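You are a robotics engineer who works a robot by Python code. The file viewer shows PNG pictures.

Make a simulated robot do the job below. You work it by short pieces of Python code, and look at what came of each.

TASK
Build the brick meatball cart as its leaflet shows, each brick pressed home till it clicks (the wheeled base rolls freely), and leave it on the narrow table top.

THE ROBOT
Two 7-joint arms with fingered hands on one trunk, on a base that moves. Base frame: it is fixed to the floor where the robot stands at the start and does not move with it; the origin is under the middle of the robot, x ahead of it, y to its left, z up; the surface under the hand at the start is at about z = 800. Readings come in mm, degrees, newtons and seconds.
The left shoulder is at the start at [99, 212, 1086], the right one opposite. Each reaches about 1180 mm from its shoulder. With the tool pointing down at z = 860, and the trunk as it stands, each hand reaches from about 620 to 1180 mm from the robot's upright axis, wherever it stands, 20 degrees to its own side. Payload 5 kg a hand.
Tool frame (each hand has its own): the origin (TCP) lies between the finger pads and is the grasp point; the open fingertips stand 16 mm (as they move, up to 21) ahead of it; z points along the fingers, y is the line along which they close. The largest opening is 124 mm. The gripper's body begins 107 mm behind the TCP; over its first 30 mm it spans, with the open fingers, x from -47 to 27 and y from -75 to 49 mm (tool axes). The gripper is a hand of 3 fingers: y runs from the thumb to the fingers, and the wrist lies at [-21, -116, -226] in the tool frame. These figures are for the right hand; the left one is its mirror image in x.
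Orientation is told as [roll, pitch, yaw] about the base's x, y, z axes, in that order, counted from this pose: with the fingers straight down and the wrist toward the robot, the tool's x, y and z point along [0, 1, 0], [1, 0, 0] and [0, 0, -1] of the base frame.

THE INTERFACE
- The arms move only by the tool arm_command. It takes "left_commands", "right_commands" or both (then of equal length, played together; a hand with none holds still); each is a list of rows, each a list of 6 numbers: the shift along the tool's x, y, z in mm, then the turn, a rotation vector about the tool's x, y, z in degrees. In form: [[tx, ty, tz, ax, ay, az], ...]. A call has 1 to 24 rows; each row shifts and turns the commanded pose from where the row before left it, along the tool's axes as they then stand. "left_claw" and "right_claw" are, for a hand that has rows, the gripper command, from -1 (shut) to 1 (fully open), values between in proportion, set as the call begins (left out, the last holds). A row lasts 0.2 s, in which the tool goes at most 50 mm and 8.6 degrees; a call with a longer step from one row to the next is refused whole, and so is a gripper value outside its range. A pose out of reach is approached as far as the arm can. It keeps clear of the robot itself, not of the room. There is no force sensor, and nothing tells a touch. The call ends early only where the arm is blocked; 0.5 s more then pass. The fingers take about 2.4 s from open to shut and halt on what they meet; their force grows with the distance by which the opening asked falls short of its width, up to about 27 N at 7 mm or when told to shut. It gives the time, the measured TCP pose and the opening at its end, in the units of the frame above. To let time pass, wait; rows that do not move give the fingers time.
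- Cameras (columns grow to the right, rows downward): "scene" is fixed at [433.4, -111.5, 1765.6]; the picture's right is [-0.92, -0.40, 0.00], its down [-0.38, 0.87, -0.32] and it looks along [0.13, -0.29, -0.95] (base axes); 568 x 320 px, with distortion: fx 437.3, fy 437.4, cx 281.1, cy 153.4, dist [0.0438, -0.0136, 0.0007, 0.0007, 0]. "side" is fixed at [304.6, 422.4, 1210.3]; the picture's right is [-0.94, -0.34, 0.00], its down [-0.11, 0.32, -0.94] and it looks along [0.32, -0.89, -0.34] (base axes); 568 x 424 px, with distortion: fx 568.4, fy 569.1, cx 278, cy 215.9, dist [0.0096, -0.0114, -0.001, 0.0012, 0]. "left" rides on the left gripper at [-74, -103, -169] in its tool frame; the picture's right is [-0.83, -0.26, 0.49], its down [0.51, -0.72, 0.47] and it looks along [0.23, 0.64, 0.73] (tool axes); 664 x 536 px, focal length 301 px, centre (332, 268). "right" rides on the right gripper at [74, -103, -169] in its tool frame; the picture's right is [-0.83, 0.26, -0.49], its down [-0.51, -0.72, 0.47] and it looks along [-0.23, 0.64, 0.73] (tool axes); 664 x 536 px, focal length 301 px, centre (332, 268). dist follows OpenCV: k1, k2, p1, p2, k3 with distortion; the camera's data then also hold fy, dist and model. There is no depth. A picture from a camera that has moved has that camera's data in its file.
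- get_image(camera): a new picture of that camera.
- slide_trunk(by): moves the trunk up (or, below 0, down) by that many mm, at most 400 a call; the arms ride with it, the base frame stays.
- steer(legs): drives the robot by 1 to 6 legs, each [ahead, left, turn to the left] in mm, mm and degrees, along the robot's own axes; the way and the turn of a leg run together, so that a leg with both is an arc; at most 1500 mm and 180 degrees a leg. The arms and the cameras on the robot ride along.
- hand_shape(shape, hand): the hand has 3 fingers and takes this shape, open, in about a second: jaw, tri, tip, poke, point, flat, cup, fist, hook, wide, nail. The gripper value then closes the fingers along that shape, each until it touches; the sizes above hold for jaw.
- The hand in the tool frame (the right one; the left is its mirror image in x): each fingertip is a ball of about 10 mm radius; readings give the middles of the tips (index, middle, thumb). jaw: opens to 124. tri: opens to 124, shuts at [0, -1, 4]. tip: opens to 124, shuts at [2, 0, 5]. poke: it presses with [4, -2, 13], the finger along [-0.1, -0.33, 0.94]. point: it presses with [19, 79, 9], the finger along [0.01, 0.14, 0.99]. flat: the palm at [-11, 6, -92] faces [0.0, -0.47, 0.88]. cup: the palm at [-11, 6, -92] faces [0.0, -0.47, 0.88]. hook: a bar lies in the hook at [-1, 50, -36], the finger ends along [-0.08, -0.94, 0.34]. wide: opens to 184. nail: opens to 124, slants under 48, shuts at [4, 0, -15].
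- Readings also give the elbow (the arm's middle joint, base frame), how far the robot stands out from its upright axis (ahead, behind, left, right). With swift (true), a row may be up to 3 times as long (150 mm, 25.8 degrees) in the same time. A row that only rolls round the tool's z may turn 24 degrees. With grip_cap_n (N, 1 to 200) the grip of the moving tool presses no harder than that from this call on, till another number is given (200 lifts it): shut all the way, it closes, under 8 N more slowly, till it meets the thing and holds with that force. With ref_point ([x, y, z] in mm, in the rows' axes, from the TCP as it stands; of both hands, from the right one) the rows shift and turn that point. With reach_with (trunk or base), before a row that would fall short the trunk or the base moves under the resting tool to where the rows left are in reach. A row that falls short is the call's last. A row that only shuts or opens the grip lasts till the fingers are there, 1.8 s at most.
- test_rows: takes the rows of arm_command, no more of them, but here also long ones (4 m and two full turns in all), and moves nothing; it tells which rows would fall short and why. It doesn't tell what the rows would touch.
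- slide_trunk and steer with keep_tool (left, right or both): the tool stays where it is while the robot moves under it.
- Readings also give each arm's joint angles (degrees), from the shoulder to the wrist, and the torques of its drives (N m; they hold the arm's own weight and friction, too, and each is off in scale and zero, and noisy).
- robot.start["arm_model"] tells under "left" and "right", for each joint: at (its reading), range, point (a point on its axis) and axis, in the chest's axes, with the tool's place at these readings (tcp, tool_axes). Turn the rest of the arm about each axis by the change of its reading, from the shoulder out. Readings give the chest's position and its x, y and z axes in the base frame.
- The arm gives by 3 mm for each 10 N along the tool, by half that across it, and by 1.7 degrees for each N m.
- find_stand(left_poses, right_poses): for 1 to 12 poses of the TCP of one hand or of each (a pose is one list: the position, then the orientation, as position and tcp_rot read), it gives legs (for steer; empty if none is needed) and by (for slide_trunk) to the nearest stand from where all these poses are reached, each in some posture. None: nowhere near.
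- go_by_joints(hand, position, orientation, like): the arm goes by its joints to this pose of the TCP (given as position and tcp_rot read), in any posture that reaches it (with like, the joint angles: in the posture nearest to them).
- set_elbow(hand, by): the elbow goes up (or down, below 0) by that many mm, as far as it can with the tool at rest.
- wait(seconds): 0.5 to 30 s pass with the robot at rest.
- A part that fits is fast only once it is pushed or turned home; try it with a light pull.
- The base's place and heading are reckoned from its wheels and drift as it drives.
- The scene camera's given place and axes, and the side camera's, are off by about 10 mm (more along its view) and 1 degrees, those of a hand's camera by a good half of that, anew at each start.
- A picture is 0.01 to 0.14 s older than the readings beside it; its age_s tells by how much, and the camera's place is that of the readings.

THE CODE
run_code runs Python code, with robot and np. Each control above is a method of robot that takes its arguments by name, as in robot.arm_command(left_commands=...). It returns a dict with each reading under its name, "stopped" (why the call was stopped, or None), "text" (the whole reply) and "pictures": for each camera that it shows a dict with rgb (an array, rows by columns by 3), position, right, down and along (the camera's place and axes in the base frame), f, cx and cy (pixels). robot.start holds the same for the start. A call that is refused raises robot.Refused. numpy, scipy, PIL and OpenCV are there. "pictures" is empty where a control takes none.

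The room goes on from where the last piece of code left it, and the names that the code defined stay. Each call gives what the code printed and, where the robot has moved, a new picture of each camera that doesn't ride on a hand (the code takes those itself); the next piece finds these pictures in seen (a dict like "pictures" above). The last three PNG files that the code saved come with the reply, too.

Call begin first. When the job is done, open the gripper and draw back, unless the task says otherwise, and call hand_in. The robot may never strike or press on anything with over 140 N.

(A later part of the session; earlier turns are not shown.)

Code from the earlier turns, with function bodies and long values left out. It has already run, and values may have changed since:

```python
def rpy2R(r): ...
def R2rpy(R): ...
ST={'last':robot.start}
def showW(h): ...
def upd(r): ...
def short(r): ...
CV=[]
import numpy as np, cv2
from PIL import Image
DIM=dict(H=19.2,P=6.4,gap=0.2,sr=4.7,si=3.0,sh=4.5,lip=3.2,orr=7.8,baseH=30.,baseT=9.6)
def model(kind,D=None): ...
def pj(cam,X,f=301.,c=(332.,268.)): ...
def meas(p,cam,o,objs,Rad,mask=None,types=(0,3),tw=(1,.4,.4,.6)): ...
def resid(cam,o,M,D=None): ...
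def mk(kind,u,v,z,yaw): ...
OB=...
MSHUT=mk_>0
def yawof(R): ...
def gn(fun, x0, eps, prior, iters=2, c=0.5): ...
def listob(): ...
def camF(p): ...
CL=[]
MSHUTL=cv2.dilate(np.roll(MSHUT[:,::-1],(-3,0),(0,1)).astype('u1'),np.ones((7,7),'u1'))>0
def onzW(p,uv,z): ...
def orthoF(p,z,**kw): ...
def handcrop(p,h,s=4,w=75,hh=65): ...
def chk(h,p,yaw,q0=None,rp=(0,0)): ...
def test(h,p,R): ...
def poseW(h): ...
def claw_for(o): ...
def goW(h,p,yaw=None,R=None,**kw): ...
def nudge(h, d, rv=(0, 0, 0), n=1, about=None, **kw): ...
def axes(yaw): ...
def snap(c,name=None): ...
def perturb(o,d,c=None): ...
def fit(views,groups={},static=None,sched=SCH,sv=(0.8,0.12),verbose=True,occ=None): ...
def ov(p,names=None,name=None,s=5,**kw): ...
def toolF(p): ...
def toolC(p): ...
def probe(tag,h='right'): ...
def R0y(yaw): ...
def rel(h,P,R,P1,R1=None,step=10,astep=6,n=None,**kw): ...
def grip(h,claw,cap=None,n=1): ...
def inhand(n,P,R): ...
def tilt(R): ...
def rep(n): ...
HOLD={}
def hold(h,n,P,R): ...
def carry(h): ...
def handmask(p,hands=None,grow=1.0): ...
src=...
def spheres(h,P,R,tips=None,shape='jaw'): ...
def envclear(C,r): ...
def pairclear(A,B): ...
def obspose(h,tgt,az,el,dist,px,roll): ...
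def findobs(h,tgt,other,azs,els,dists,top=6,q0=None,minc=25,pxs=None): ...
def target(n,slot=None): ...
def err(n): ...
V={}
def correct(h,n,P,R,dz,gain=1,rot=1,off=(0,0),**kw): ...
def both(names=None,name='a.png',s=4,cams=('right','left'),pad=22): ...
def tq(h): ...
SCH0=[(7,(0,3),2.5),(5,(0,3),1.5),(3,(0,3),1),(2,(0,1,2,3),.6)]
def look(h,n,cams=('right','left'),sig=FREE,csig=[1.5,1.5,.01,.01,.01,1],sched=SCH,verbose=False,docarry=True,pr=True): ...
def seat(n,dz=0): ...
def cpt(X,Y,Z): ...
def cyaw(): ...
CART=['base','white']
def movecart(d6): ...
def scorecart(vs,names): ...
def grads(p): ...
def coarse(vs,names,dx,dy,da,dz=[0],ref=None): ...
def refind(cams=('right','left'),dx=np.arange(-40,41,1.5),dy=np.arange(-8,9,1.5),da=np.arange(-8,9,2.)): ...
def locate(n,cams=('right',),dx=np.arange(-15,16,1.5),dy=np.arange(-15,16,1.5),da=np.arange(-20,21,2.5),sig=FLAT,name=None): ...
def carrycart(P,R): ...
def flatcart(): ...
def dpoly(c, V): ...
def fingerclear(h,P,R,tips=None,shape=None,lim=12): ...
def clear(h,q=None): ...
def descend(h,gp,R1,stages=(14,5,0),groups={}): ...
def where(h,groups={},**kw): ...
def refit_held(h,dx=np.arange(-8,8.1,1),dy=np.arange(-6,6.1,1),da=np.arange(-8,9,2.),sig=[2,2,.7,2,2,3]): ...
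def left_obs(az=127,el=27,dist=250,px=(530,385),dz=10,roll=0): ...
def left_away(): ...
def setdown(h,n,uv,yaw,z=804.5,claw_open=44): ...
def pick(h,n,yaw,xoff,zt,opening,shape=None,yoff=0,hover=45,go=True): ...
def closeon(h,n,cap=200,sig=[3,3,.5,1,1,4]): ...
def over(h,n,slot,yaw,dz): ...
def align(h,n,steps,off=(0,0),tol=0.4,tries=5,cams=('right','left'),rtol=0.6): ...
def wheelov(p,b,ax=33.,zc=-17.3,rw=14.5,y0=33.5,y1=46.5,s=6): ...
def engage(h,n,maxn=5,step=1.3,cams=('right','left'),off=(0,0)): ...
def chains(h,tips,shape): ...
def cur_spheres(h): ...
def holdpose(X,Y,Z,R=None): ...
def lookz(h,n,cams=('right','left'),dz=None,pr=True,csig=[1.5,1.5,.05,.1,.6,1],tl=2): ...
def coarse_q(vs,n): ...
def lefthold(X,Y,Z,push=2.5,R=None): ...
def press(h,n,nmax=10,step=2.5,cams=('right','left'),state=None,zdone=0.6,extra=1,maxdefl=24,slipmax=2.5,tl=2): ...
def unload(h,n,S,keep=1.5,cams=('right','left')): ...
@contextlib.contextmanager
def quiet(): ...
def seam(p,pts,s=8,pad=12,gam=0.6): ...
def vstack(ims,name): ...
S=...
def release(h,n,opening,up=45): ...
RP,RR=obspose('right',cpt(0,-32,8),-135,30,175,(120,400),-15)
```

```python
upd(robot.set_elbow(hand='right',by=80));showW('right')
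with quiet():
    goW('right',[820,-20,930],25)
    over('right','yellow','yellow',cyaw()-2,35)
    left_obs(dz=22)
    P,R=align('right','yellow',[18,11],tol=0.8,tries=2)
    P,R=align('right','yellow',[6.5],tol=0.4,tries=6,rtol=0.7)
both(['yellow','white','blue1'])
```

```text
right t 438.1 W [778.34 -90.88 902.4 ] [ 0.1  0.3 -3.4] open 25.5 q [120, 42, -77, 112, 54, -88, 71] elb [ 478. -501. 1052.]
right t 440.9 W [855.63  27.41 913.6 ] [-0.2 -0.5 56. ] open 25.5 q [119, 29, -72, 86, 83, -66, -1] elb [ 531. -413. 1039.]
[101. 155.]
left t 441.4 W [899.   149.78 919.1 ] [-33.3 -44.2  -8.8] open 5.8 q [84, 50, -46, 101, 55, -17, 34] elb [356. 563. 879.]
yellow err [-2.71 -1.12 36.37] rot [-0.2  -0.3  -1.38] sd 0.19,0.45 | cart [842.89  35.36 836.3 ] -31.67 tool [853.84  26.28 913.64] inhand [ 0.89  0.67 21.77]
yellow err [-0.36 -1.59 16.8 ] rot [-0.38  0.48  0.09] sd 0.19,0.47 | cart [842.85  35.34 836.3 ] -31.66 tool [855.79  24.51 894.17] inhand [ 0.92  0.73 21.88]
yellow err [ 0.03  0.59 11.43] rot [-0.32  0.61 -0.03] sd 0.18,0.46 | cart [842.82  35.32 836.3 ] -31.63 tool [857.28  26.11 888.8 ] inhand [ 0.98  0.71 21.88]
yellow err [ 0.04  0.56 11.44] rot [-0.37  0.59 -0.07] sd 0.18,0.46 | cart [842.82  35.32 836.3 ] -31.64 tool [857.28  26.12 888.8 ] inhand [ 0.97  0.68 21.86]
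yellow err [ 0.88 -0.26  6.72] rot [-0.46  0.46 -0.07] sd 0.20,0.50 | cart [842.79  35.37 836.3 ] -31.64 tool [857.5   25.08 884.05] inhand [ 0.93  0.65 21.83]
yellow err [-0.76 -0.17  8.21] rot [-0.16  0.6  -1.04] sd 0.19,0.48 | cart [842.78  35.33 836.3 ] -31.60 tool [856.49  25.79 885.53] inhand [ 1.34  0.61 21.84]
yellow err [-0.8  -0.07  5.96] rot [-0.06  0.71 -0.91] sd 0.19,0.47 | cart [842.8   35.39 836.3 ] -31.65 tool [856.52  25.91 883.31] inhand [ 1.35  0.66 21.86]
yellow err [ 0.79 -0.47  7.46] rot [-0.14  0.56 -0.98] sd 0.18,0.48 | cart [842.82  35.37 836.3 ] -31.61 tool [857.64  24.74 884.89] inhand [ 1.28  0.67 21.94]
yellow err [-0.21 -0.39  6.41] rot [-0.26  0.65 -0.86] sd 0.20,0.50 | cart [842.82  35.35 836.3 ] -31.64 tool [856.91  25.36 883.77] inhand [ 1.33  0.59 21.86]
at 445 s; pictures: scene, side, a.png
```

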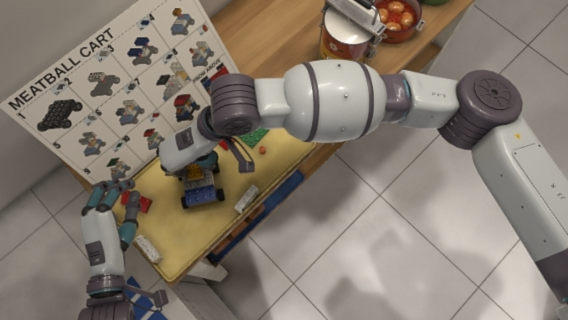

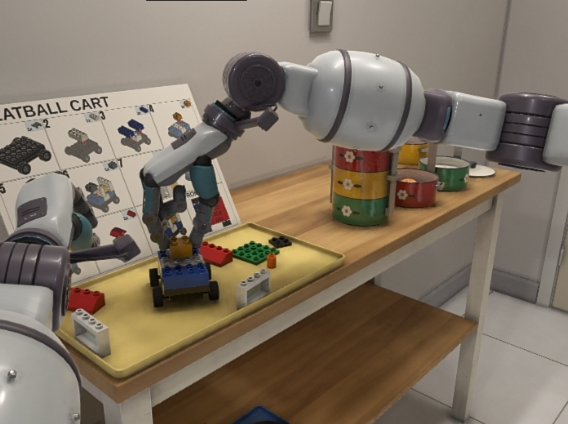

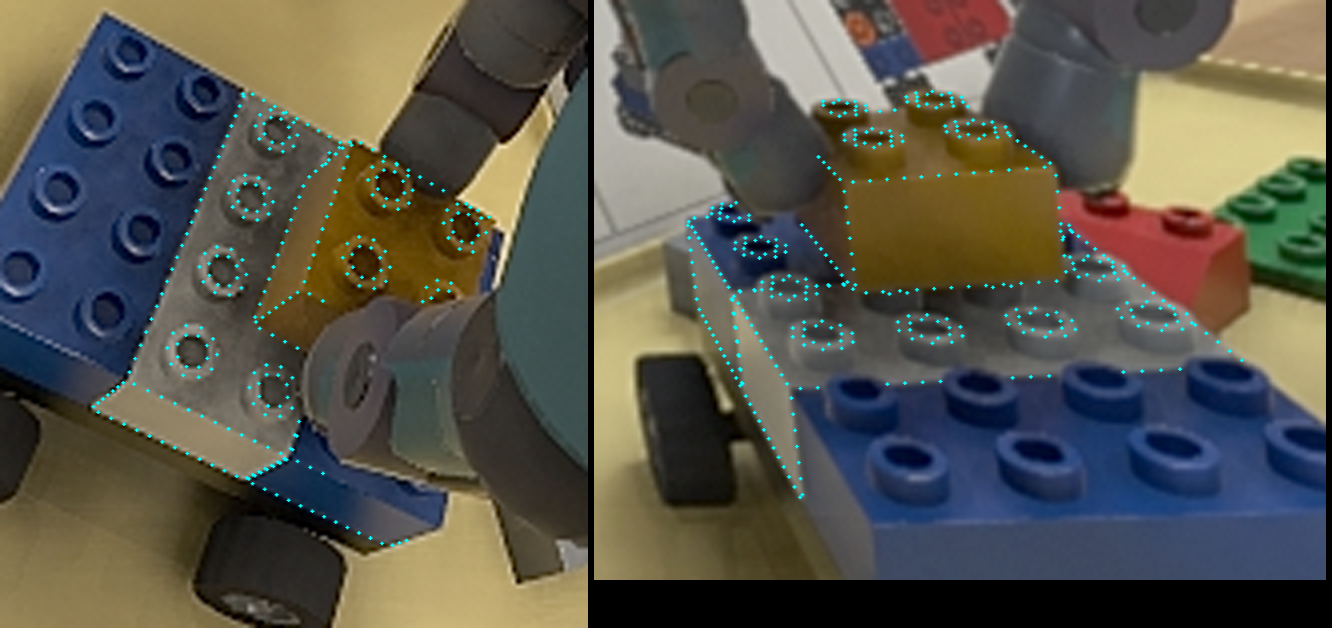

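```python
def place(h,n,tries=3,cams=('right','left'),off=(0,0),hov=6.0):
    for k in range(tries):
        P,R=engage(h,n,off=off,cams=cams);e,a=err(n)
        if e[2]<3.95 and np.abs(e[:2]).max()<0.5:print('  captured');return True
        print('  not captured');nudge(h,[0,0,4],n=2);align(h,n,[hov],tol=0.35,tries=6,rtol=0.7,off=off,cams=cams)
    return False
ok=place('right','yellow')
if ok:
    S=press('right','yellow',nmax=8,step=2,slipmax=2,extra=2)
both(['yellow','white','blue1'])
```

```text
yellow err [0.08 0.62 5.19] rot [-0.36  0.51 -1.05] sd 0.19,0.47 | cart [842.79  35.36 836.31] -31.65 tool [857.7   26.15 882.45] inhand [ 1.32  0.49 21.77]
yellow err [ 0.21 -0.03  3.92] rot [-0.14  0.56 -0.33] sd 0.19,0.47 | cart [842.55  35.38 836.31] -32.06 tool [856.99  25.35 881.31] inhand [ 1.25  0.66 21.9 ]
yellow err [ 0.22 -0.02  3.6 ] rot [-0.24  0.45 -0.11] sd 0.19,0.47 | cart [842.52  35.44 836.31] -32.14 tool [856.96  25.47 880.84] inhand [ 1.21  0.6  21.74]
yellow err [ 0.16 -0.02  3.46] rot [-0.41  0.59 -0.  ] sd 0.19,0.48 | cart [842.43  35.52 836.31] -32.15 tool [856.84  25.55 880.63] inhand [ 1.25  0.59 21.68]
  engaged: defl 2.2
  captured
yellow z 3.30 xy [0.03 0.  ] rot [-0.18  0.79 -0.02] sd 0.13 | cart [842.19  35.65 836.32] -32.15 tilt [ 0.01 -0.01] tool [856.6   25.66 880.24] [ 1.4   0.6  21.44]
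     defl 1.6 dtq -2.7 [[1.6, 22.4, 5.1], [1.0, -23.4, 2.4]]
yellow z 3.10 xy [ 0.03 -0.  ] rot [-0.02  0.81 -0.02] sd 0.13 | cart [842.57  35.31 836.32] -32.13 tilt [ 0.01 -0.01] tool [856.97  25.26 879.9 ] [ 1.44  0.62 21.28]
     defl 3.3 dtq -6.7 [[1.6, 22.4, 5.1], [1.0, -23.4, 2.4]]
yellow z 2.76 xy [ 0.03 -0.01] rot [-0.06  0.83 -0.03] sd 0.13 | cart [842.07  35.68 836.33] -32.15 tilt [ 0.01 -0.01] tool [856.49  25.65 879.42] [ 1.43  0.57 21.14]
     defl 4.8 dtq -8.4 [[1.6, 22.4, 5.1], [0.1, -23.3, 3.4]]
yellow z 0.12 xy [0.02 0.  ] rot [-0.33  0.72 -0.03] sd 0.14 | cart [842.56  35.43 836.33] -32.17 tilt [ 0.01 -0.01] tool [856.93  25.39 876.89] [ 1.4   0.64 21.24]
     defl 4.3 dtq -6.4 [[1.6, 22.4, 5.1], [1.2, -22.7, 3.0]]
yellow z 0.17 xy [0.02 0.01] rot [-0.28  0.79 -0.04] sd 0.14 | cart [842.1   35.72 836.34] -32.18 tilt [ 0.02 -0.02] tool [856.45  25.67 876.78] [ 1.39  0.65 21.08]
     defl 6.2 dtq -10.3 [[1.6, 22.4, 5.1], [-0.1, -23.1, 2.5]]
yellow z 0.21 xy [ 0.03 -0.01] rot [-0.2   0.8  -0.03] sd 0.14 | cart [842.62  35.39 836.34] -32.16 tilt [ 0.02 -0.02] tool [857.07  25.44 876.54] [ 1.44  0.47 20.8 ]
     defl 7.9 dtq -13.2 [[1.6, 22.4, 5.1], [-0.1, -23.1, 2.5]]
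at 450 s; pictures: scene, side, a.png
```

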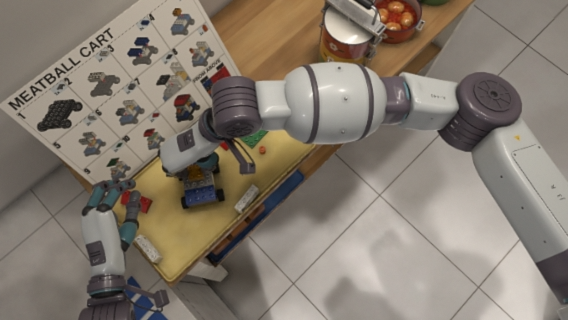

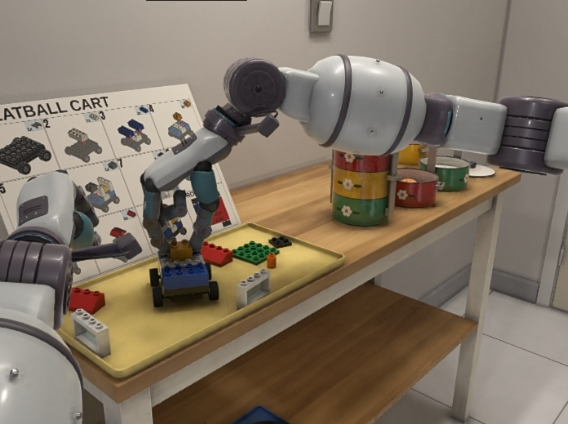

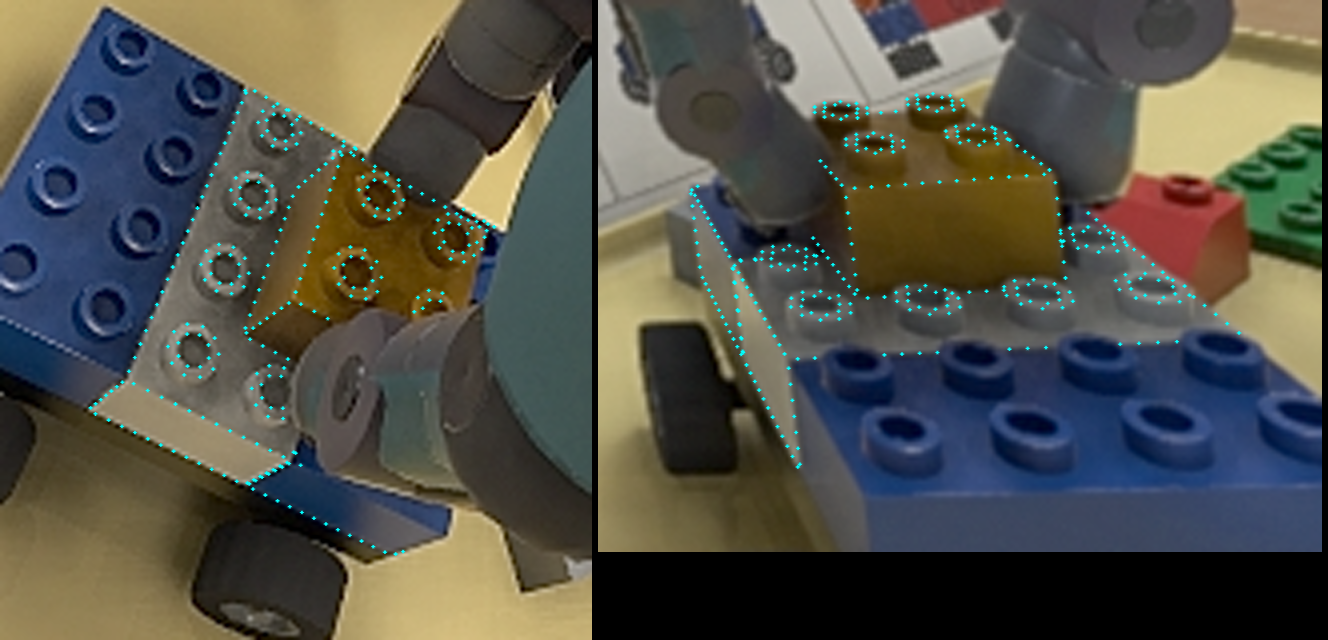

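```python
S['done']=0;S=press('right','yellow',nmax=2,step=2,state=S,slipmax=2.5,extra=2)
unload('right','yellow',S,keep=2.5)
release('right','yellow',48)
Image.fromarray(seam(V['left'],[(0,20,19),(0,-20,19),(0,20,42),(32,20,42)],s=8)).save('a.png');listob()
```

```text
yellow z 0.13 xy [0.01 0.  ] rot [-0.14  0.91 -0.05] sd 0.14 | cart [843.13  35.09 836.35] -32.13 tilt [ 0.02 -0.02] tool [857.47  25.23 876.31] [ 1.33  0.47 20.64]
     defl 9.7 dtq -15.9 [[1.6, 22.4, 5.1], [-0.1, -23.1, 2.5]]
yellow z 0.14 xy [ 0.02 -0.  ] rot [-0.17  0.75 -0.02] sd 0.14 | cart [842.37  35.56 836.35] -32.17 tilt [ 0.02 -0.02] tool [856.53  25.55 876.12] [ 1.26  0.64 20.44]
     defl 11.5 dtq -19.8 [[1.8, 22.9, 4.8], [0.2, -21.7, 3.1]]
yellow z 0.19 xy [ 0.01 -0.  ] rot [-0.23  0.66 -0.03] sd 0.14 | cart [842.45  35.51 836.36] -32.12 tilt [ 0.02 -0.02] tool [856.58  25.48 876.96] [ 1.19  0.77 21.21]
 grip 50.7 [[0.5, 33.6, 4.8], [-12.9, -4.6, -55.9], [0.1, -35.5, 3.2]]
yellow err [0.1  0.02 0.12] rot [-0.17  0.21 -0.17] sd 0.18,0.48 | cart [843.17  35.01 836.3 ] -32.11 tool [857.25  25.66 918.51]
base [843.17  35.01 836.3 ] -32.11
white [843.17  35.01 836.3 ] 57.89
win1 [811.5  206.94 804.46] -1.7
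win2 [743.36 -15.98 804.46] 98.35
yellow [856.72  26.5  855.5 ] 57.89
blue2 [816.06  52.02 836.3 ] -122.11
blue1 [870.27  18.   836.3 ] -122.11
grey [931.99 -12.87 804.46] 2.29
red2 [899.06 -73.78 804.46] 5.88
red1 [916.71 164.32 804.46] 24.47
green [ 862.14 -136.95  804.46] 4.87
black [ 860.4  -203.02  804.46] -19.94
orange [ 806.34 -121.7   804.46] 0.02
at 456 s; pictures: scene, side, a.png
```

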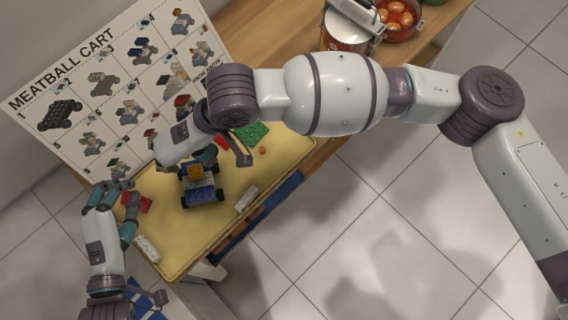

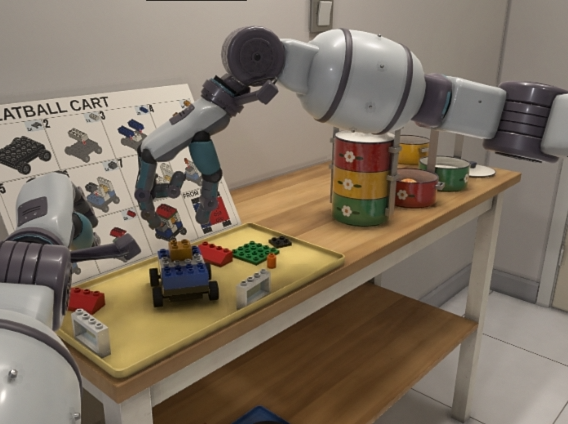

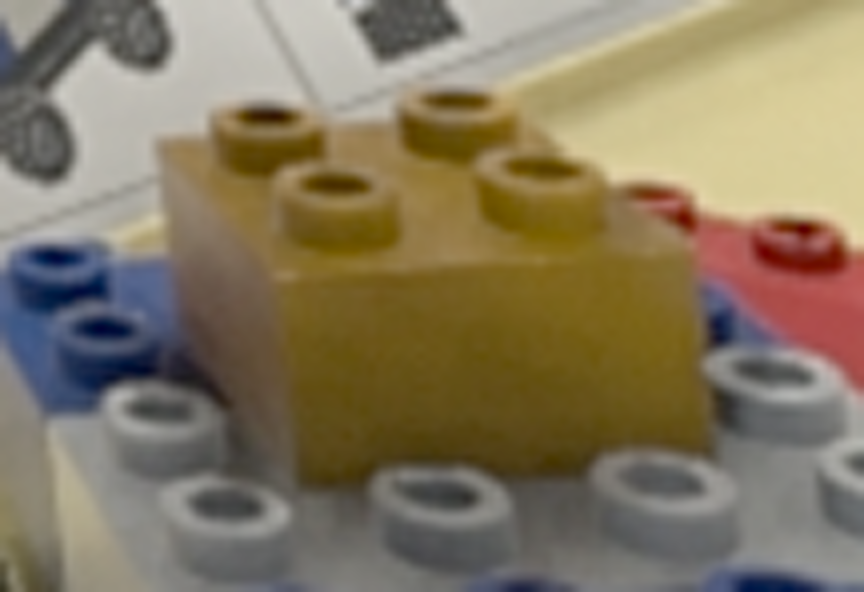

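```python
with quiet():
    left_away()
    goW('right',[820,130,935],20)
    yw=yawof(OB['win1']['R'])
    o=OB['win1'];ex,ey=axes(yw)
    goW('right',o['t']+[0,-40,110],yw,claw=claw_for(80));pa=snap('right');fit([pa],{},sched=SCH0,verbose=False)
    gp=pick('right','win1',yw,-0.7,19,80,'tip',hover=65)
def zoomobj(p,n,s=8,pad=8,gam=0.9):
    o=OB[n];uv=pj(camF(p),model(o['kind'])['V']@o['R'].T+o['t']);box=np.r_[uv.min(0)-pad,uv.max(0)+pad].astype(int).clip(0,[664,536,664,536])
    im=(255*(p['rgb'][box[1]:box[3],box[0]:box[2]]/255.)**gam).astype('u1');im=cv2.resize(im,None,fx=s,fy=s,interpolation=cv2.INTER_CUBIC)
    for z in(6,):
        X=np.array([(x,0,z) for x in np.linspace(-26,26,14)]+[(x,0,zz) for x in(-26,26) for zz in np.linspace(6,32,8)])@o['R'].T+o['t']
        for x,y in pj(camF(p),X):cv2.circle(im,(int((x-box[0]+.5)*s),int((y-box[1]+.5)*s)),2,(255,0,0),-1)
    return im
Image.fromarray(zoomobj(CV[1],'win1')).save('a.png');Image.fromarray(zoomobj(CL[6],'win1')).save('b.png')
both(['win1'],'c.png',cams=('right',),s=4,pad=40)
```

```text
left t 459.2 W [ 820.97  471.91 1018.4 ] [-33.3 -44.2  -8.7] open 5.8 q [68, 73, -20, 92, 136, -32, -35] elb [205. 663. 973.]
 grip 75.8 [[-0.7, 48.6, 5.3], [-13.0, -4.9, -55.8], [-0.2, -50.9, 2.7]]
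right t 464.3 W [812.76 206.06 878.2 ] [ 0.1 -0.1 -1.6] open 75.8 q [123, 8, -84, 87, 50, -89, 79] elb [ 580. -236. 1067.]
  win1 [811.45 207.34 804.46] yaw -1.62 tilt [ 0. -0.]
  clear: thumb0:win1 8.1,rim 1.2,floor 5.3 | thumb1:rim 6.6 | index0:win1 6.8,rim 4.7,floor 3.7 | index1:win1 10.8,rim 8.8 | middle0:floor 64.8 | middle2:win1 9.5
at 464 s; pictures: scene, side, a.png, b.png, c.png
```

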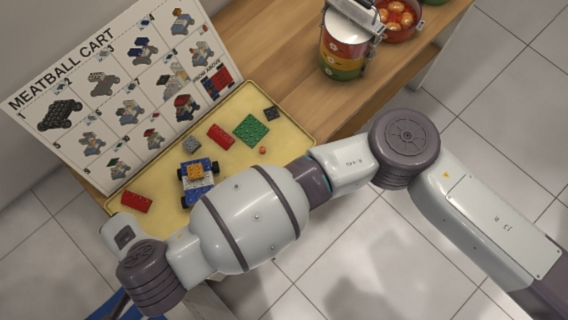

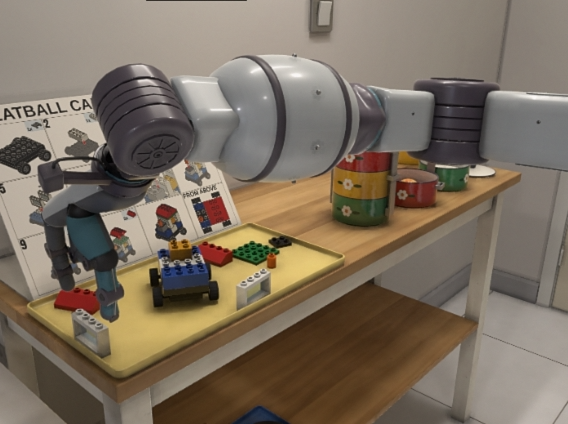

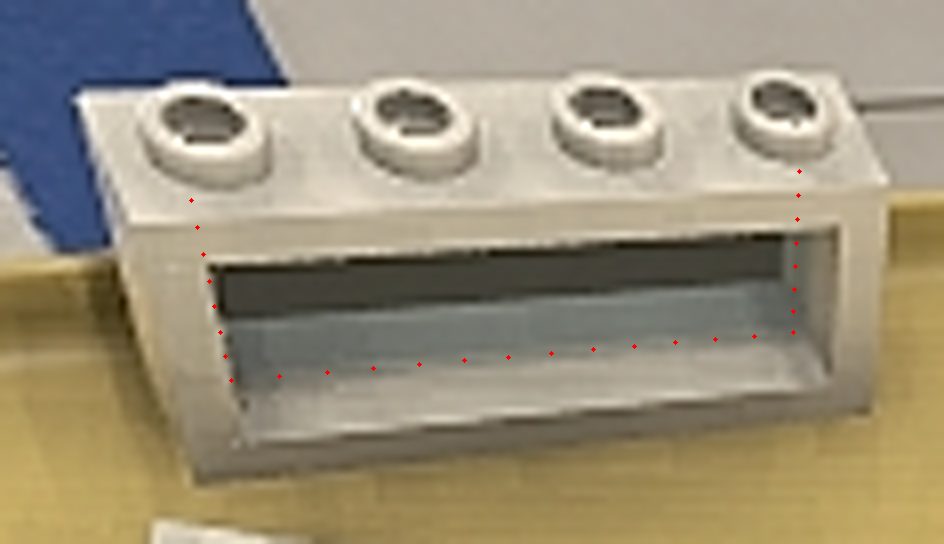

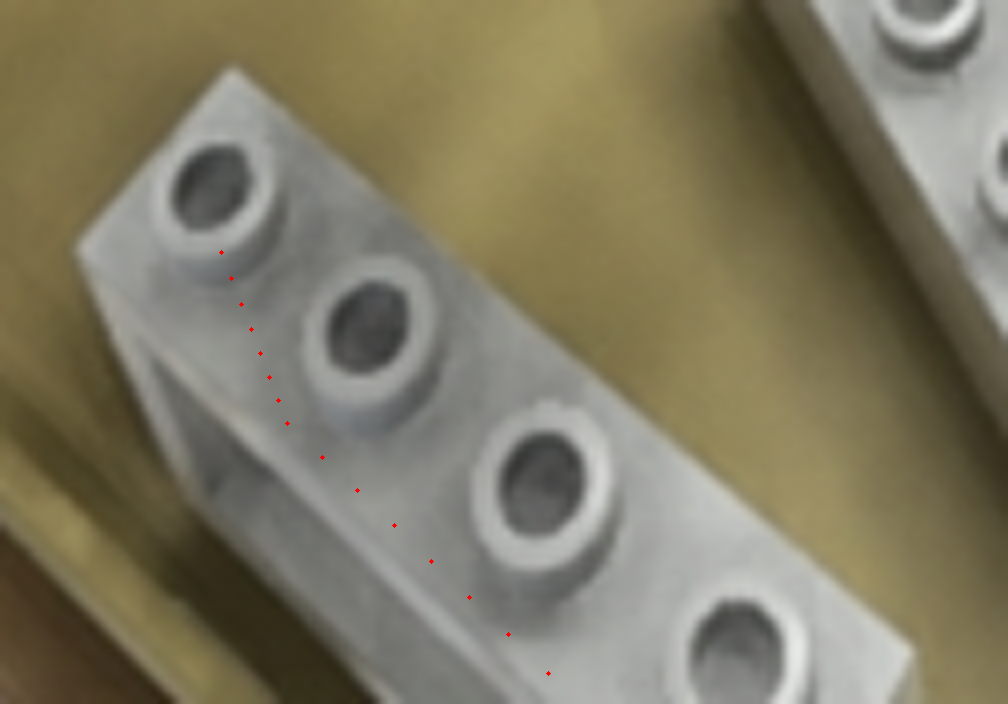

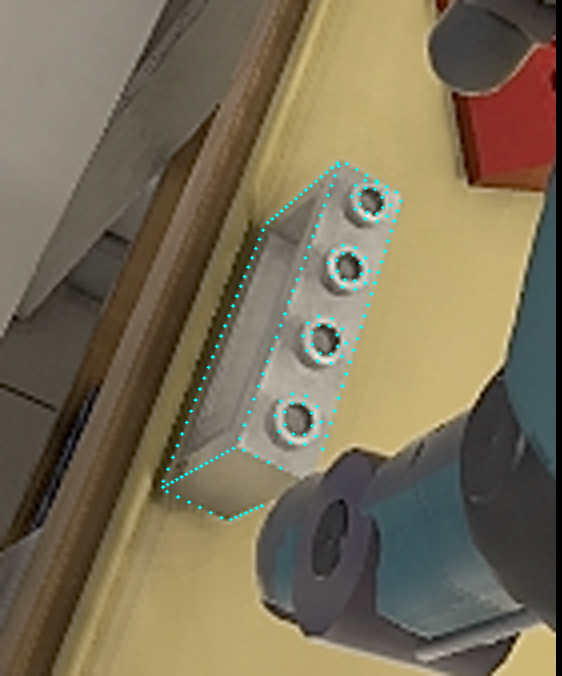

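```python
with quiet():
    P,R=descend('right',gp,R0y(yw),stages=(35,16,6,0))
    P,R=closeon('right','win1')
    nudge('right',[0,-3,20],n=4);nudge('right',[0,0,90],n=5);P,R=refit_held('right')
both(['win1'],cams=('right',),s=5,pad=40)
```

```text
at [810.36 206.39 823.17] [ 0.17 -0.17 -1.6 ] want [811.43 206.64 823.46] [175. 114.]
 grip 58.8 [[0.1, 38.9, 5.2], [-13.1, -4.4, -66.0], [0.1, -40.5, 2.5]]
 grip 54.7 [[-0.3, 36.4, 5.4], [-12.7, -3.7, -71.1], [-0.8, -40.4, 2.8]]
  win1 [810.55 207.02 804.09] yaw -1.12 tilt [-0.1  -0.14]
  inhand [ 0.12  0.   19.89]
  win1 [811.35 203.78 914.3 ] yaw -1.09 tilt [-0.69  0.02]
  inhand [ 0.03  0.05 19.89]
at 473 s; pictures: scene, side, a.png
```

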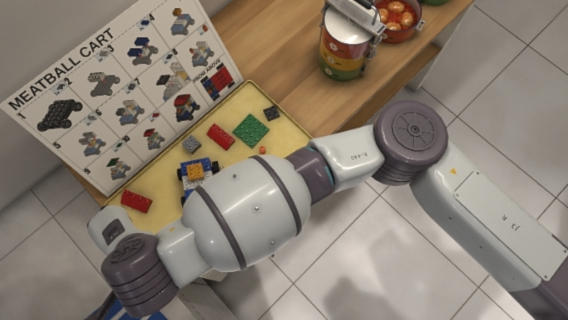

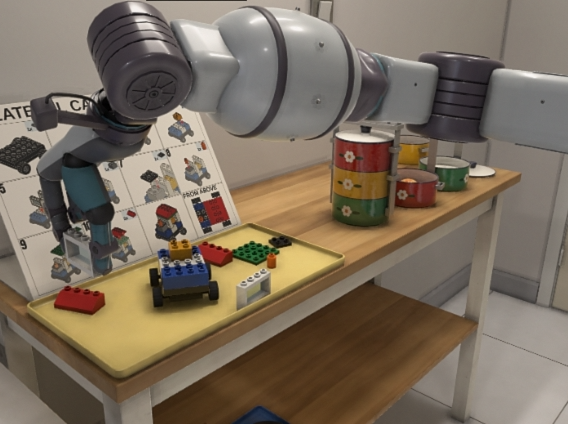

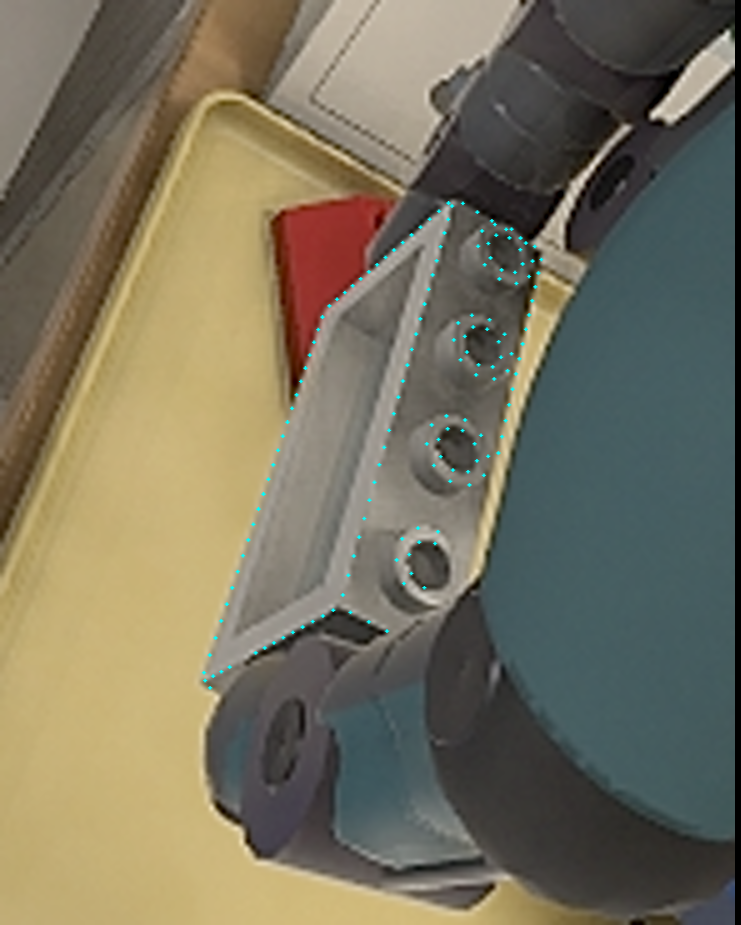

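```python
src=src.replace("    studs=[]\n","""    if kind=='win':
        wx,zb,zt=D['wx'],D['wb'],2*H-D['wt']
        for y in(-8+g,8-g):
            edge((-wx,y,zb),(wx,y,zb),20);edge((-wx,y,zt),(wx,y,zt),20);edge((-wx,y,zb),(-wx,y,zt),10);edge((wx,y,zb),(wx,y,zt),10)
    studs=[]
""")
D_=dict(DIM);exec(src);DIM.update(D_);DIM.update(wx=26.,wb=6.2,wt=6.2)
OBsave=dict(OB);T_={'win1':mk('win',811.5,206.94,804.46,-1.7),'win2':mk('win',751.73,-16.73,804.46,90.56)}
for it in range(3):
    Ms=[(p,n,meas(p,camF(p),T_[n],list(T_.values()),2,MSHUT if p['hand']=='right' else MSHUTL,(0,1,2,3))) for p in CV+CL for n in T_];Ms=[m for m in Ms if m[2] is not None]
    ks=('wx','wb','wt','sh');x0=np.array([DIM[k] for k in ks])
    def fun(x):
        D=dict(DIM);D.update(zip(ks,x));return np.concatenate([resid(camF(p),T_[n],M,D) for p,n,M in Ms]),np.concatenate([M['w'] for _,_,M in Ms])*.25
    x,A,res=gn(fun,x0,0.01,(x0,np.ones(4)*2),1,.5);print(x,np.median(abs(res)));DIM.update(zip(ks[:3],x[:3]))
with quiet():
    goW('right',[830,110,945],30)
    over('right','win1','winR',cyaw(),42)
    left_obs(dz=25)
    P,R=align('right','win1',[32,26],off=(2,0),tol=0.8,tries=3)
both(['win1','yellow','blue1'])
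```

```text
[27.    6.15  6.13  4.16] 0.20936611443384145
[27.06  6.14  6.12  4.16] 0.21031856974535057
[27.06  6.14  6.12  4.16] 0.21009274319630608
right t 475.7 W [878.64  12.68 919.4 ] [-0.2 -0.3 58. ] open 54.4 q [119, 28, -72, 81, 86, -67, -8] elb [ 533. -407. 1045.]
[ 94. 162.]
left t 479.1 W [899.83 150.13 921.9 ] [-32.7 -44.2  -9.3] open 5.8 q [85, 51, -48, 101, 54, -16, 36] elb [356. 565. 894.]
win1 err [ 0.35 -0.92 43.89] rot [-0.11 -0.8   0.3 ] sd 0.15,0.30 | cart [843.06  35.06 836.3 ] -32.13 tool [877.18  13.12 918.66] inhand [ 0.3  -0.49 19.27]
win1 err [ 1.81 -1.23 31.83] rot [-0.1  -0.25  0.28] sd 0.15,0.29 | cart [843.11  35.09 836.3 ] -32.09 tool [878.42  12.   906.74] inhand [ 0.29 -0.48 19.42]
win1 err [ 1.99  1.24 25.53] rot [-0.13 -0.23  0.33] sd 0.15,0.28 | cart [843.11  35.02 836.3 ] -32.10 tool [879.88  13.9  900.52] inhand [ 0.28 -0.46 19.49]
win1 err [ 2.32 -0.03 27.07] rot [-0.01 -0.29  0.32] sd 0.15,0.28 | cart [843.1   35.01 836.3 ] -32.08 tool [879.41  12.61 902.03] inhand [ 0.27 -0.4  19.46]
at 481 s; pictures: scene, side, a.png
```

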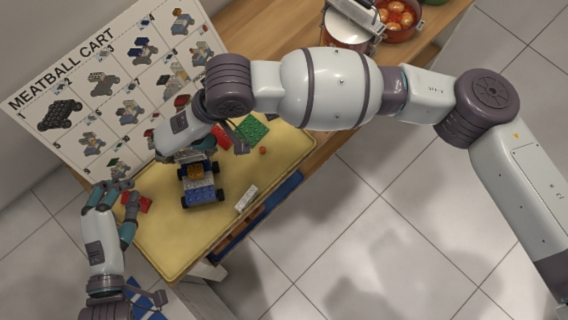

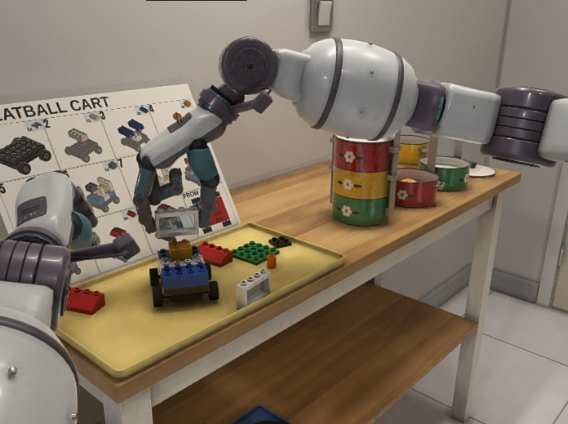

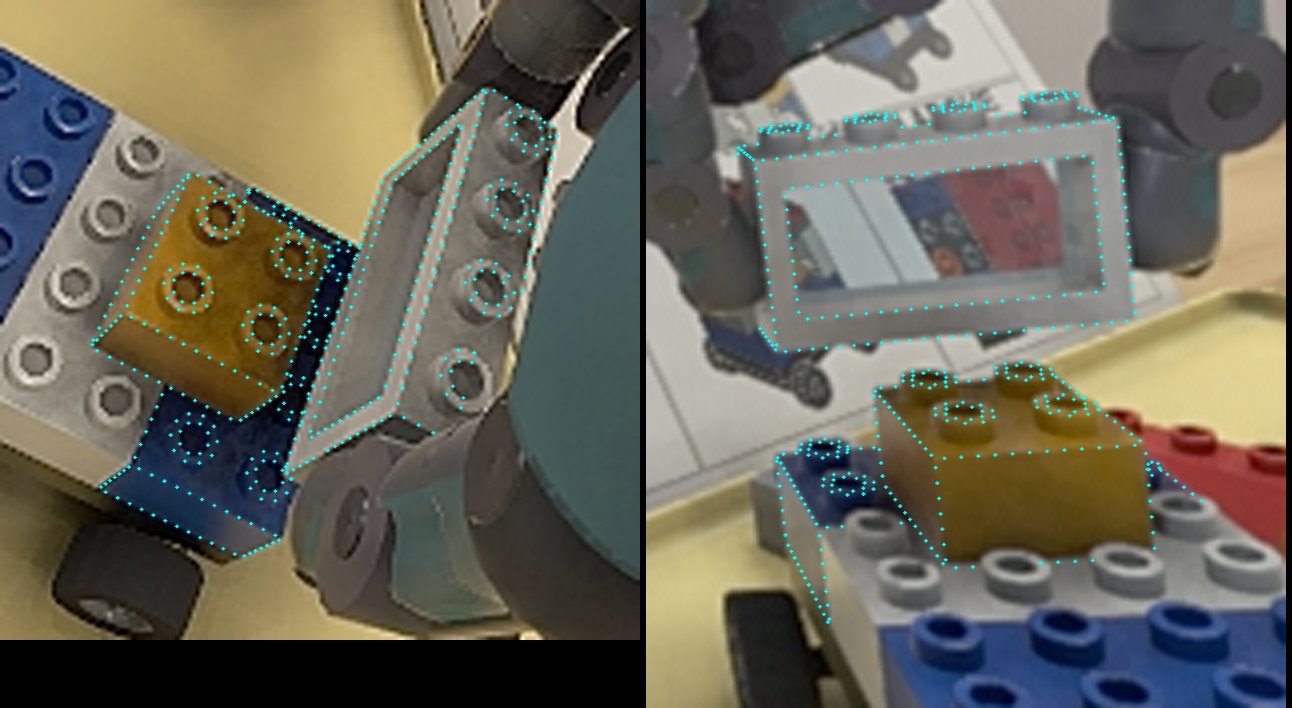

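```python
def engage(h,n,maxn=6,step=1.2,cams=('right','left'),off=(0,0),dmax=1.8,zstop=0):
    P,R=look(h,n,cams,pr=False);z0=err(n)[0][2];tot=0
    for i in range(maxn):
        e,a=err(n);d=-OB['base']['R']@np.r_[(e[:2]-off)*0.5,0]*(e[2]>4.9)+[0,0,-step]
        r=nudge(h,d);tot+=step;P,R=look(h,n,cams);e,a=err(n)
        if short(r) or tot-(z0-e[2])>dmax or e[2]<zstop:break
    print('  engaged: defl',round(tot-(z0-e[2]),1));return P,R
P,R=align('right','win1',[20,13],off=(1.6,0),tol=0.8,tries=2,rtol=0.7)
P,R=align('right','win1',[9,6.2],off=(0.35,0),tol=0.35,tries=7,rtol=0.7)
P,R=engage('right','win1',off=(0.2,0),dmax=1.2,zstop=3.9,step=1.0)
both(['win1','yellow','blue1'])
```

```text
win1 err [ 2.33 -0.02 27.06] rot [-0.03 -0.3   0.33] sd 0.15,0.28 | cart [843.1   35.01 836.3 ] -32.08 tool [879.41  12.61 902.03] inhand [ 0.27 -0.4  19.47]
win1 err [ 1.08 -0.46 20.51] rot [-0.24 -0.25  0.33] sd 0.14,0.27 | cart [843.13  35.06 836.3 ] -32.12 tool [878.27  13.04 895.44] inhand [ 0.31 -0.54 19.42]
win1 err [ 2.54  0.14 12.36] rot [-0.12 -0.19  0.29] sd 0.14,0.26 | cart [843.2   35.02 836.3 ] -32.09 tool [879.9   12.71 887.26] inhand [ 0.29 -0.51 19.39]
win1 err [ 0.74  0.55 13.99] rot [ 0.01 -0.4   0.28] sd 0.14,0.26 | cart [843.11  35.02 836.31] -32.07 tool [878.4   14.01 888.86] inhand [ 0.26 -0.45 19.36]
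win1 err [ 1.78  0.28 12.92] rot [-0.07 -0.41  0.27] sd 0.14,0.26 | cart [843.14  35.04 836.31] -32.07 tool [879.17  13.29 887.8 ] inhand [ 0.22 -0.47 19.37]
win1 err [ 1.78  0.28 12.93] rot [-0.06 -0.41  0.28] sd 0.14,0.26 | cart [843.14  35.04 836.31] -32.08 tool [879.17  13.29 887.8 ] inhand [ 0.22 -0.48 19.36]
win1 err [ 0.74 -0.11  8.46] rot [-0.07 -0.26  0.32] sd 0.15,0.26 | cart [843.14  35.04 836.31] -32.09 tool [878.06  13.41 883.46] inhand [ 0.25 -0.38 19.49]
win1 err [-0.14  0.12  6.3 ] rot [-0.13 -0.26  0.29] sd 0.16,0.25 | cart [843.    35.11 836.31] -32.07 tool [877.4   14.22 881.25] inhand [ 0.32 -0.5  19.43]
win1 err [0.87 0.03 7.54] rot [-0.12 -0.24  0.31] sd 0.16,0.26 | cart [843.04  35.14 836.31] -32.10 tool [878.21  13.6  882.5 ] inhand [ 0.28 -0.48 19.44]
win1 err [ 0.11 -0.93  5.15] rot [-0.19 -0.23  0.25] sd 0.15,0.25 | cart [842.81  35.26 836.31] -32.07 tool [876.87  13.35 880.12] inhand [ 0.33 -0.51 19.46]
win1 err [0.21 0.12 7.47] rot [-0.11 -0.27  0.3 ] sd 0.15,0.26 | cart [842.81  35.25 836.31] -32.06 tool [877.48  14.16 882.43] inhand [ 0.28 -0.47 19.44]
win1 err [0.15 0.2  6.38] rot [-0.17 -0.22  0.29] sd 0.15,0.25 | cart [842.81  35.25 836.31] -32.06 tool [877.53  14.29 881.3 ] inhand [ 0.32 -0.52 19.4 ]
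win1 err [0.15 0.27 6.38] rot [-0.17 -0.22  0.29] sd 0.15,0.25 | cart [842.8   35.25 836.31] -32.06 tool [877.53  14.34 881.35] inhand [ 0.3  -0.5  19.44]
win1 err [0.13 0.28 5.2 ] rot [-0.16 -0.22  0.31] sd 0.15,0.25 | cart [842.79  35.26 836.31] -32.08 tool [877.5   14.35 880.18] inhand [ 0.31 -0.5  19.46]
win1 err [0.82 0.1  4.51] rot [-0.19  0.08  0.28] sd 0.15,0.25 | cart [842.96  35.15 836.31] -32.06 tool [878.26  13.71 879.42] inhand [ 0.39 -0.52 19.39]
win1 err [0.84 0.11 4.47] rot [-0.24  0.56  0.26] sd 0.16,0.25 | cart [842.81  35.25 836.31] -32.06 tool [878.23  13.72 879.3 ] inhand [ 0.53 -0.51 19.31]
  engaged: defl 2.0
at 488 s; pictures: scene, side, a.png
```

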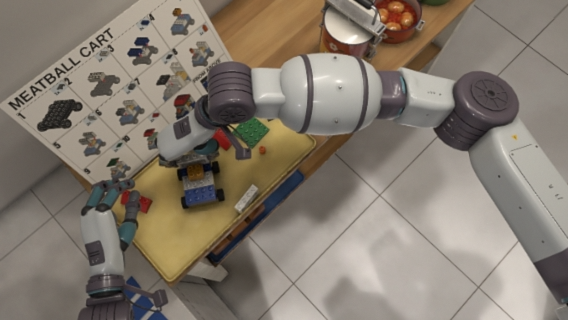

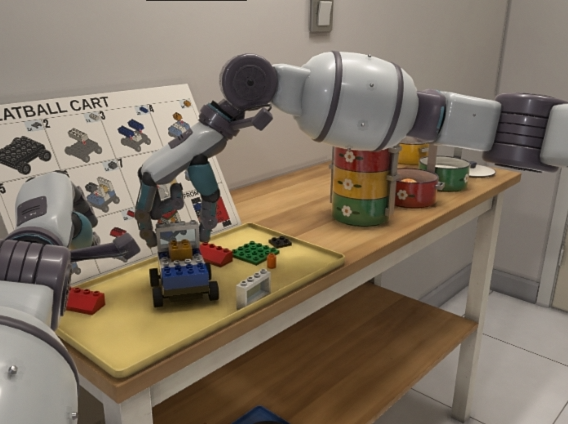

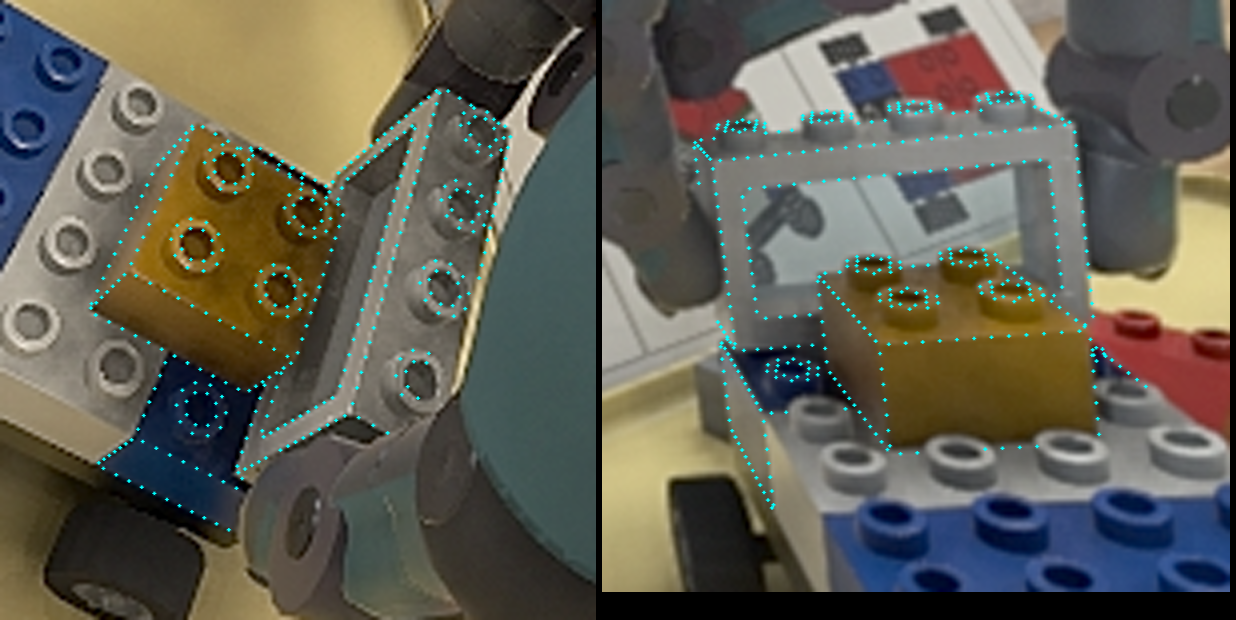

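```python
nudge('right',[0,0,3],n=2)
P,R=align('right','win1',[5.6],off=(0.0,0),tol=0.3,tries=7,rtol=0.7)
P,R=engage('right','win1',off=(-0.2,0),dmax=1.2,zstop=3.9,step=1.0)
```

```text
win1 err [1.03 0.05 5.92] rot [-0.14 -0.26  0.29] sd 0.15,0.25 | cart [842.83  35.31 836.31] -32.08 tool [878.17  13.71 880.79] inhand [ 0.3  -0.46 19.34]
win1 err [ 0.03 -0.83  6.15] rot [-0.16 -0.24  0.26] sd 0.15,0.26 | cart [842.77  35.25 836.31] -32.05 tool [876.78  13.45 881.14] inhand [ 0.31 -0.47 19.46]
win1 err [-0.17  0.39  6.09] rot [-0.23 -0.16  0.31] sd 0.16,0.26 | cart [842.11  35.68 836.31] -32.09 tool [876.66  15.03 881.08] inhand [ 0.33 -0.54 19.46]
win1 err [0.85 0.14 5.02] rot [-0.21 -0.15  0.3 ] sd 0.15,0.25 | cart [842.11  35.68 836.31] -32.09 tool [877.43  14.28 879.93] inhand [ 0.35 -0.54 19.39]
win1 err [-0.13 -0.71  6.06] rot [-0.22 -0.22  0.27] sd 0.15,0.25 | cart [842.08  35.68 836.32] -32.09 tool [876.1   14.09 880.98] inhand [ 0.36 -0.57 19.39]
win1 err [-0.06 -0.61  5.92] rot [-0.19 -0.21  0.28] sd 0.15,0.25 | cart [842.08  35.67 836.32] -32.09 tool [876.17  14.1  880.89] inhand [ 0.34 -0.52 19.44]
win1 err [-0.03  0.59  7.04] rot [-0.11 -0.27  0.31] sd 0.16,0.26 | cart [842.09  35.68 836.32] -32.10 tool [876.76  15.08 882.04] inhand [ 0.28 -0.47 19.47]
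win1 err [-0.04  0.67  5.45] rot [-0.15 -0.16  0.31] sd 0.16,0.26 | cart [842.14  35.66 836.32] -32.09 tool [876.91  15.14 880.42] inhand [ 0.31 -0.48 19.44]
win1 err [0.01 0.59 5.46] rot [-0.18 -0.15  0.31] sd 0.16,0.26 | cart [842.1   35.65 836.32] -32.10 tool [876.87  15.04 880.47] inhand [ 0.31 -0.49 19.47]
win1 err [ 0.02 -0.54  5.41] rot [-0.18 -0.22  0.27] sd 0.15,0.25 | cart [842.07  35.68 836.32] -32.08 tool [876.23  14.12 880.42] inhand [ 0.32 -0.47 19.48]
win1 err [ 0.1  -0.05  4.12] rot [-0.17 -0.18  0.01] sd 0.15,0.25 | cart [841.66  36.11 836.32] -31.85 tool [876.23  15.03 879.12] inhand [ 0.34 -0.46 19.47]
win1 err [ 0.08 -0.03  3.78] rot [-0.1  -0.08 -0.  ] sd 0.15,0.25 | cart [841.62  36.1  836.32] -31.85 tool [876.24  15.03 878.7 ] inhand [ 0.38 -0.5  19.38]
  engaged: defl 1.3
at 494 s; pictures: scene, side
```

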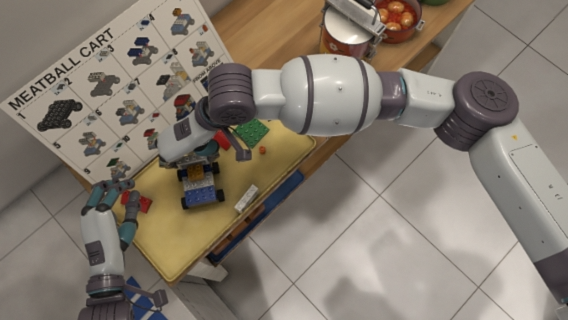

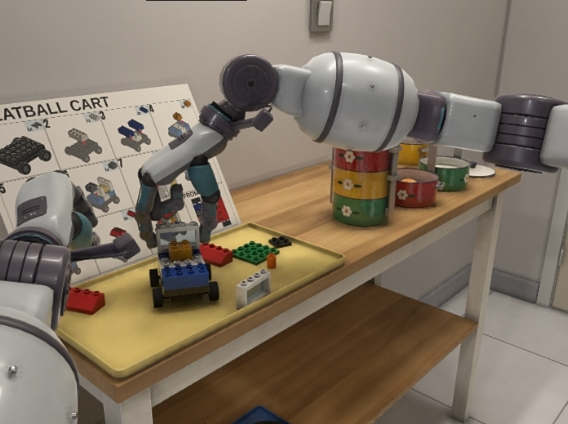

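```python
upd(robot.hand_shape(shape='poke',hand='left'));print(ST['last']['left_fingertips'])
HR=rpy2R([0,-22,-45]);hp=holdpose(-32,0,19.2+12)
print(hp,pairclear(spheres('left',hp,HR,shape='poke'),cur_spheres('right')));fingerclear('left',hp,HR)
goW('left',[825,135,935],R=HR);showW('left')
goW('left',hp+[-5,5,22],R=HR);showW('left');print(pairclear(cur_spheres('left'),cur_spheres('right')))
P,R=lookz('right','win1')
both(['win1','yellow','blue2'],pad=60,s=3)
```

```text
[[-4.6, 5.0, 5.2], [13.2, -3.8, -50.6], [-16.0, -2.0, -43.7]]
[813.03  60.89 870.45] 39.104028810619084
  clear: thumb0:floor 94.7 | index0:white 10.2,blue2 0.4,floor 53.0 | index1:blue2 8.4 | middle0:floor 101.4
left t 497.4 W [826.58 136.26 933.1 ] [  0.5 -22.1 -45.2] open 0.0 q [111, 55, -68, 106, 79, -42, 5] elb [ 390.  584. 1019.]
left t 498.6 W [808.81  65.   892.9 ] [  0.  -22.1 -45. ] open 0.0 q [108, 50, -70, 109, 66, -42, 17] elb [414. 560. 993.]
36.955728703891594
win1 z 3.69 xy [ 0.03 -0.05] rot [-0.03 -0.08 -0.03] sd 0.22 | cart [841.22  36.23 836.32] -31.66 tilt [ 0.   -0.03] tool [875.91  15.26 878.53] [ 0.47 -0.5  19.3 ]
at 499 s; pictures: scene, side, a.png
```

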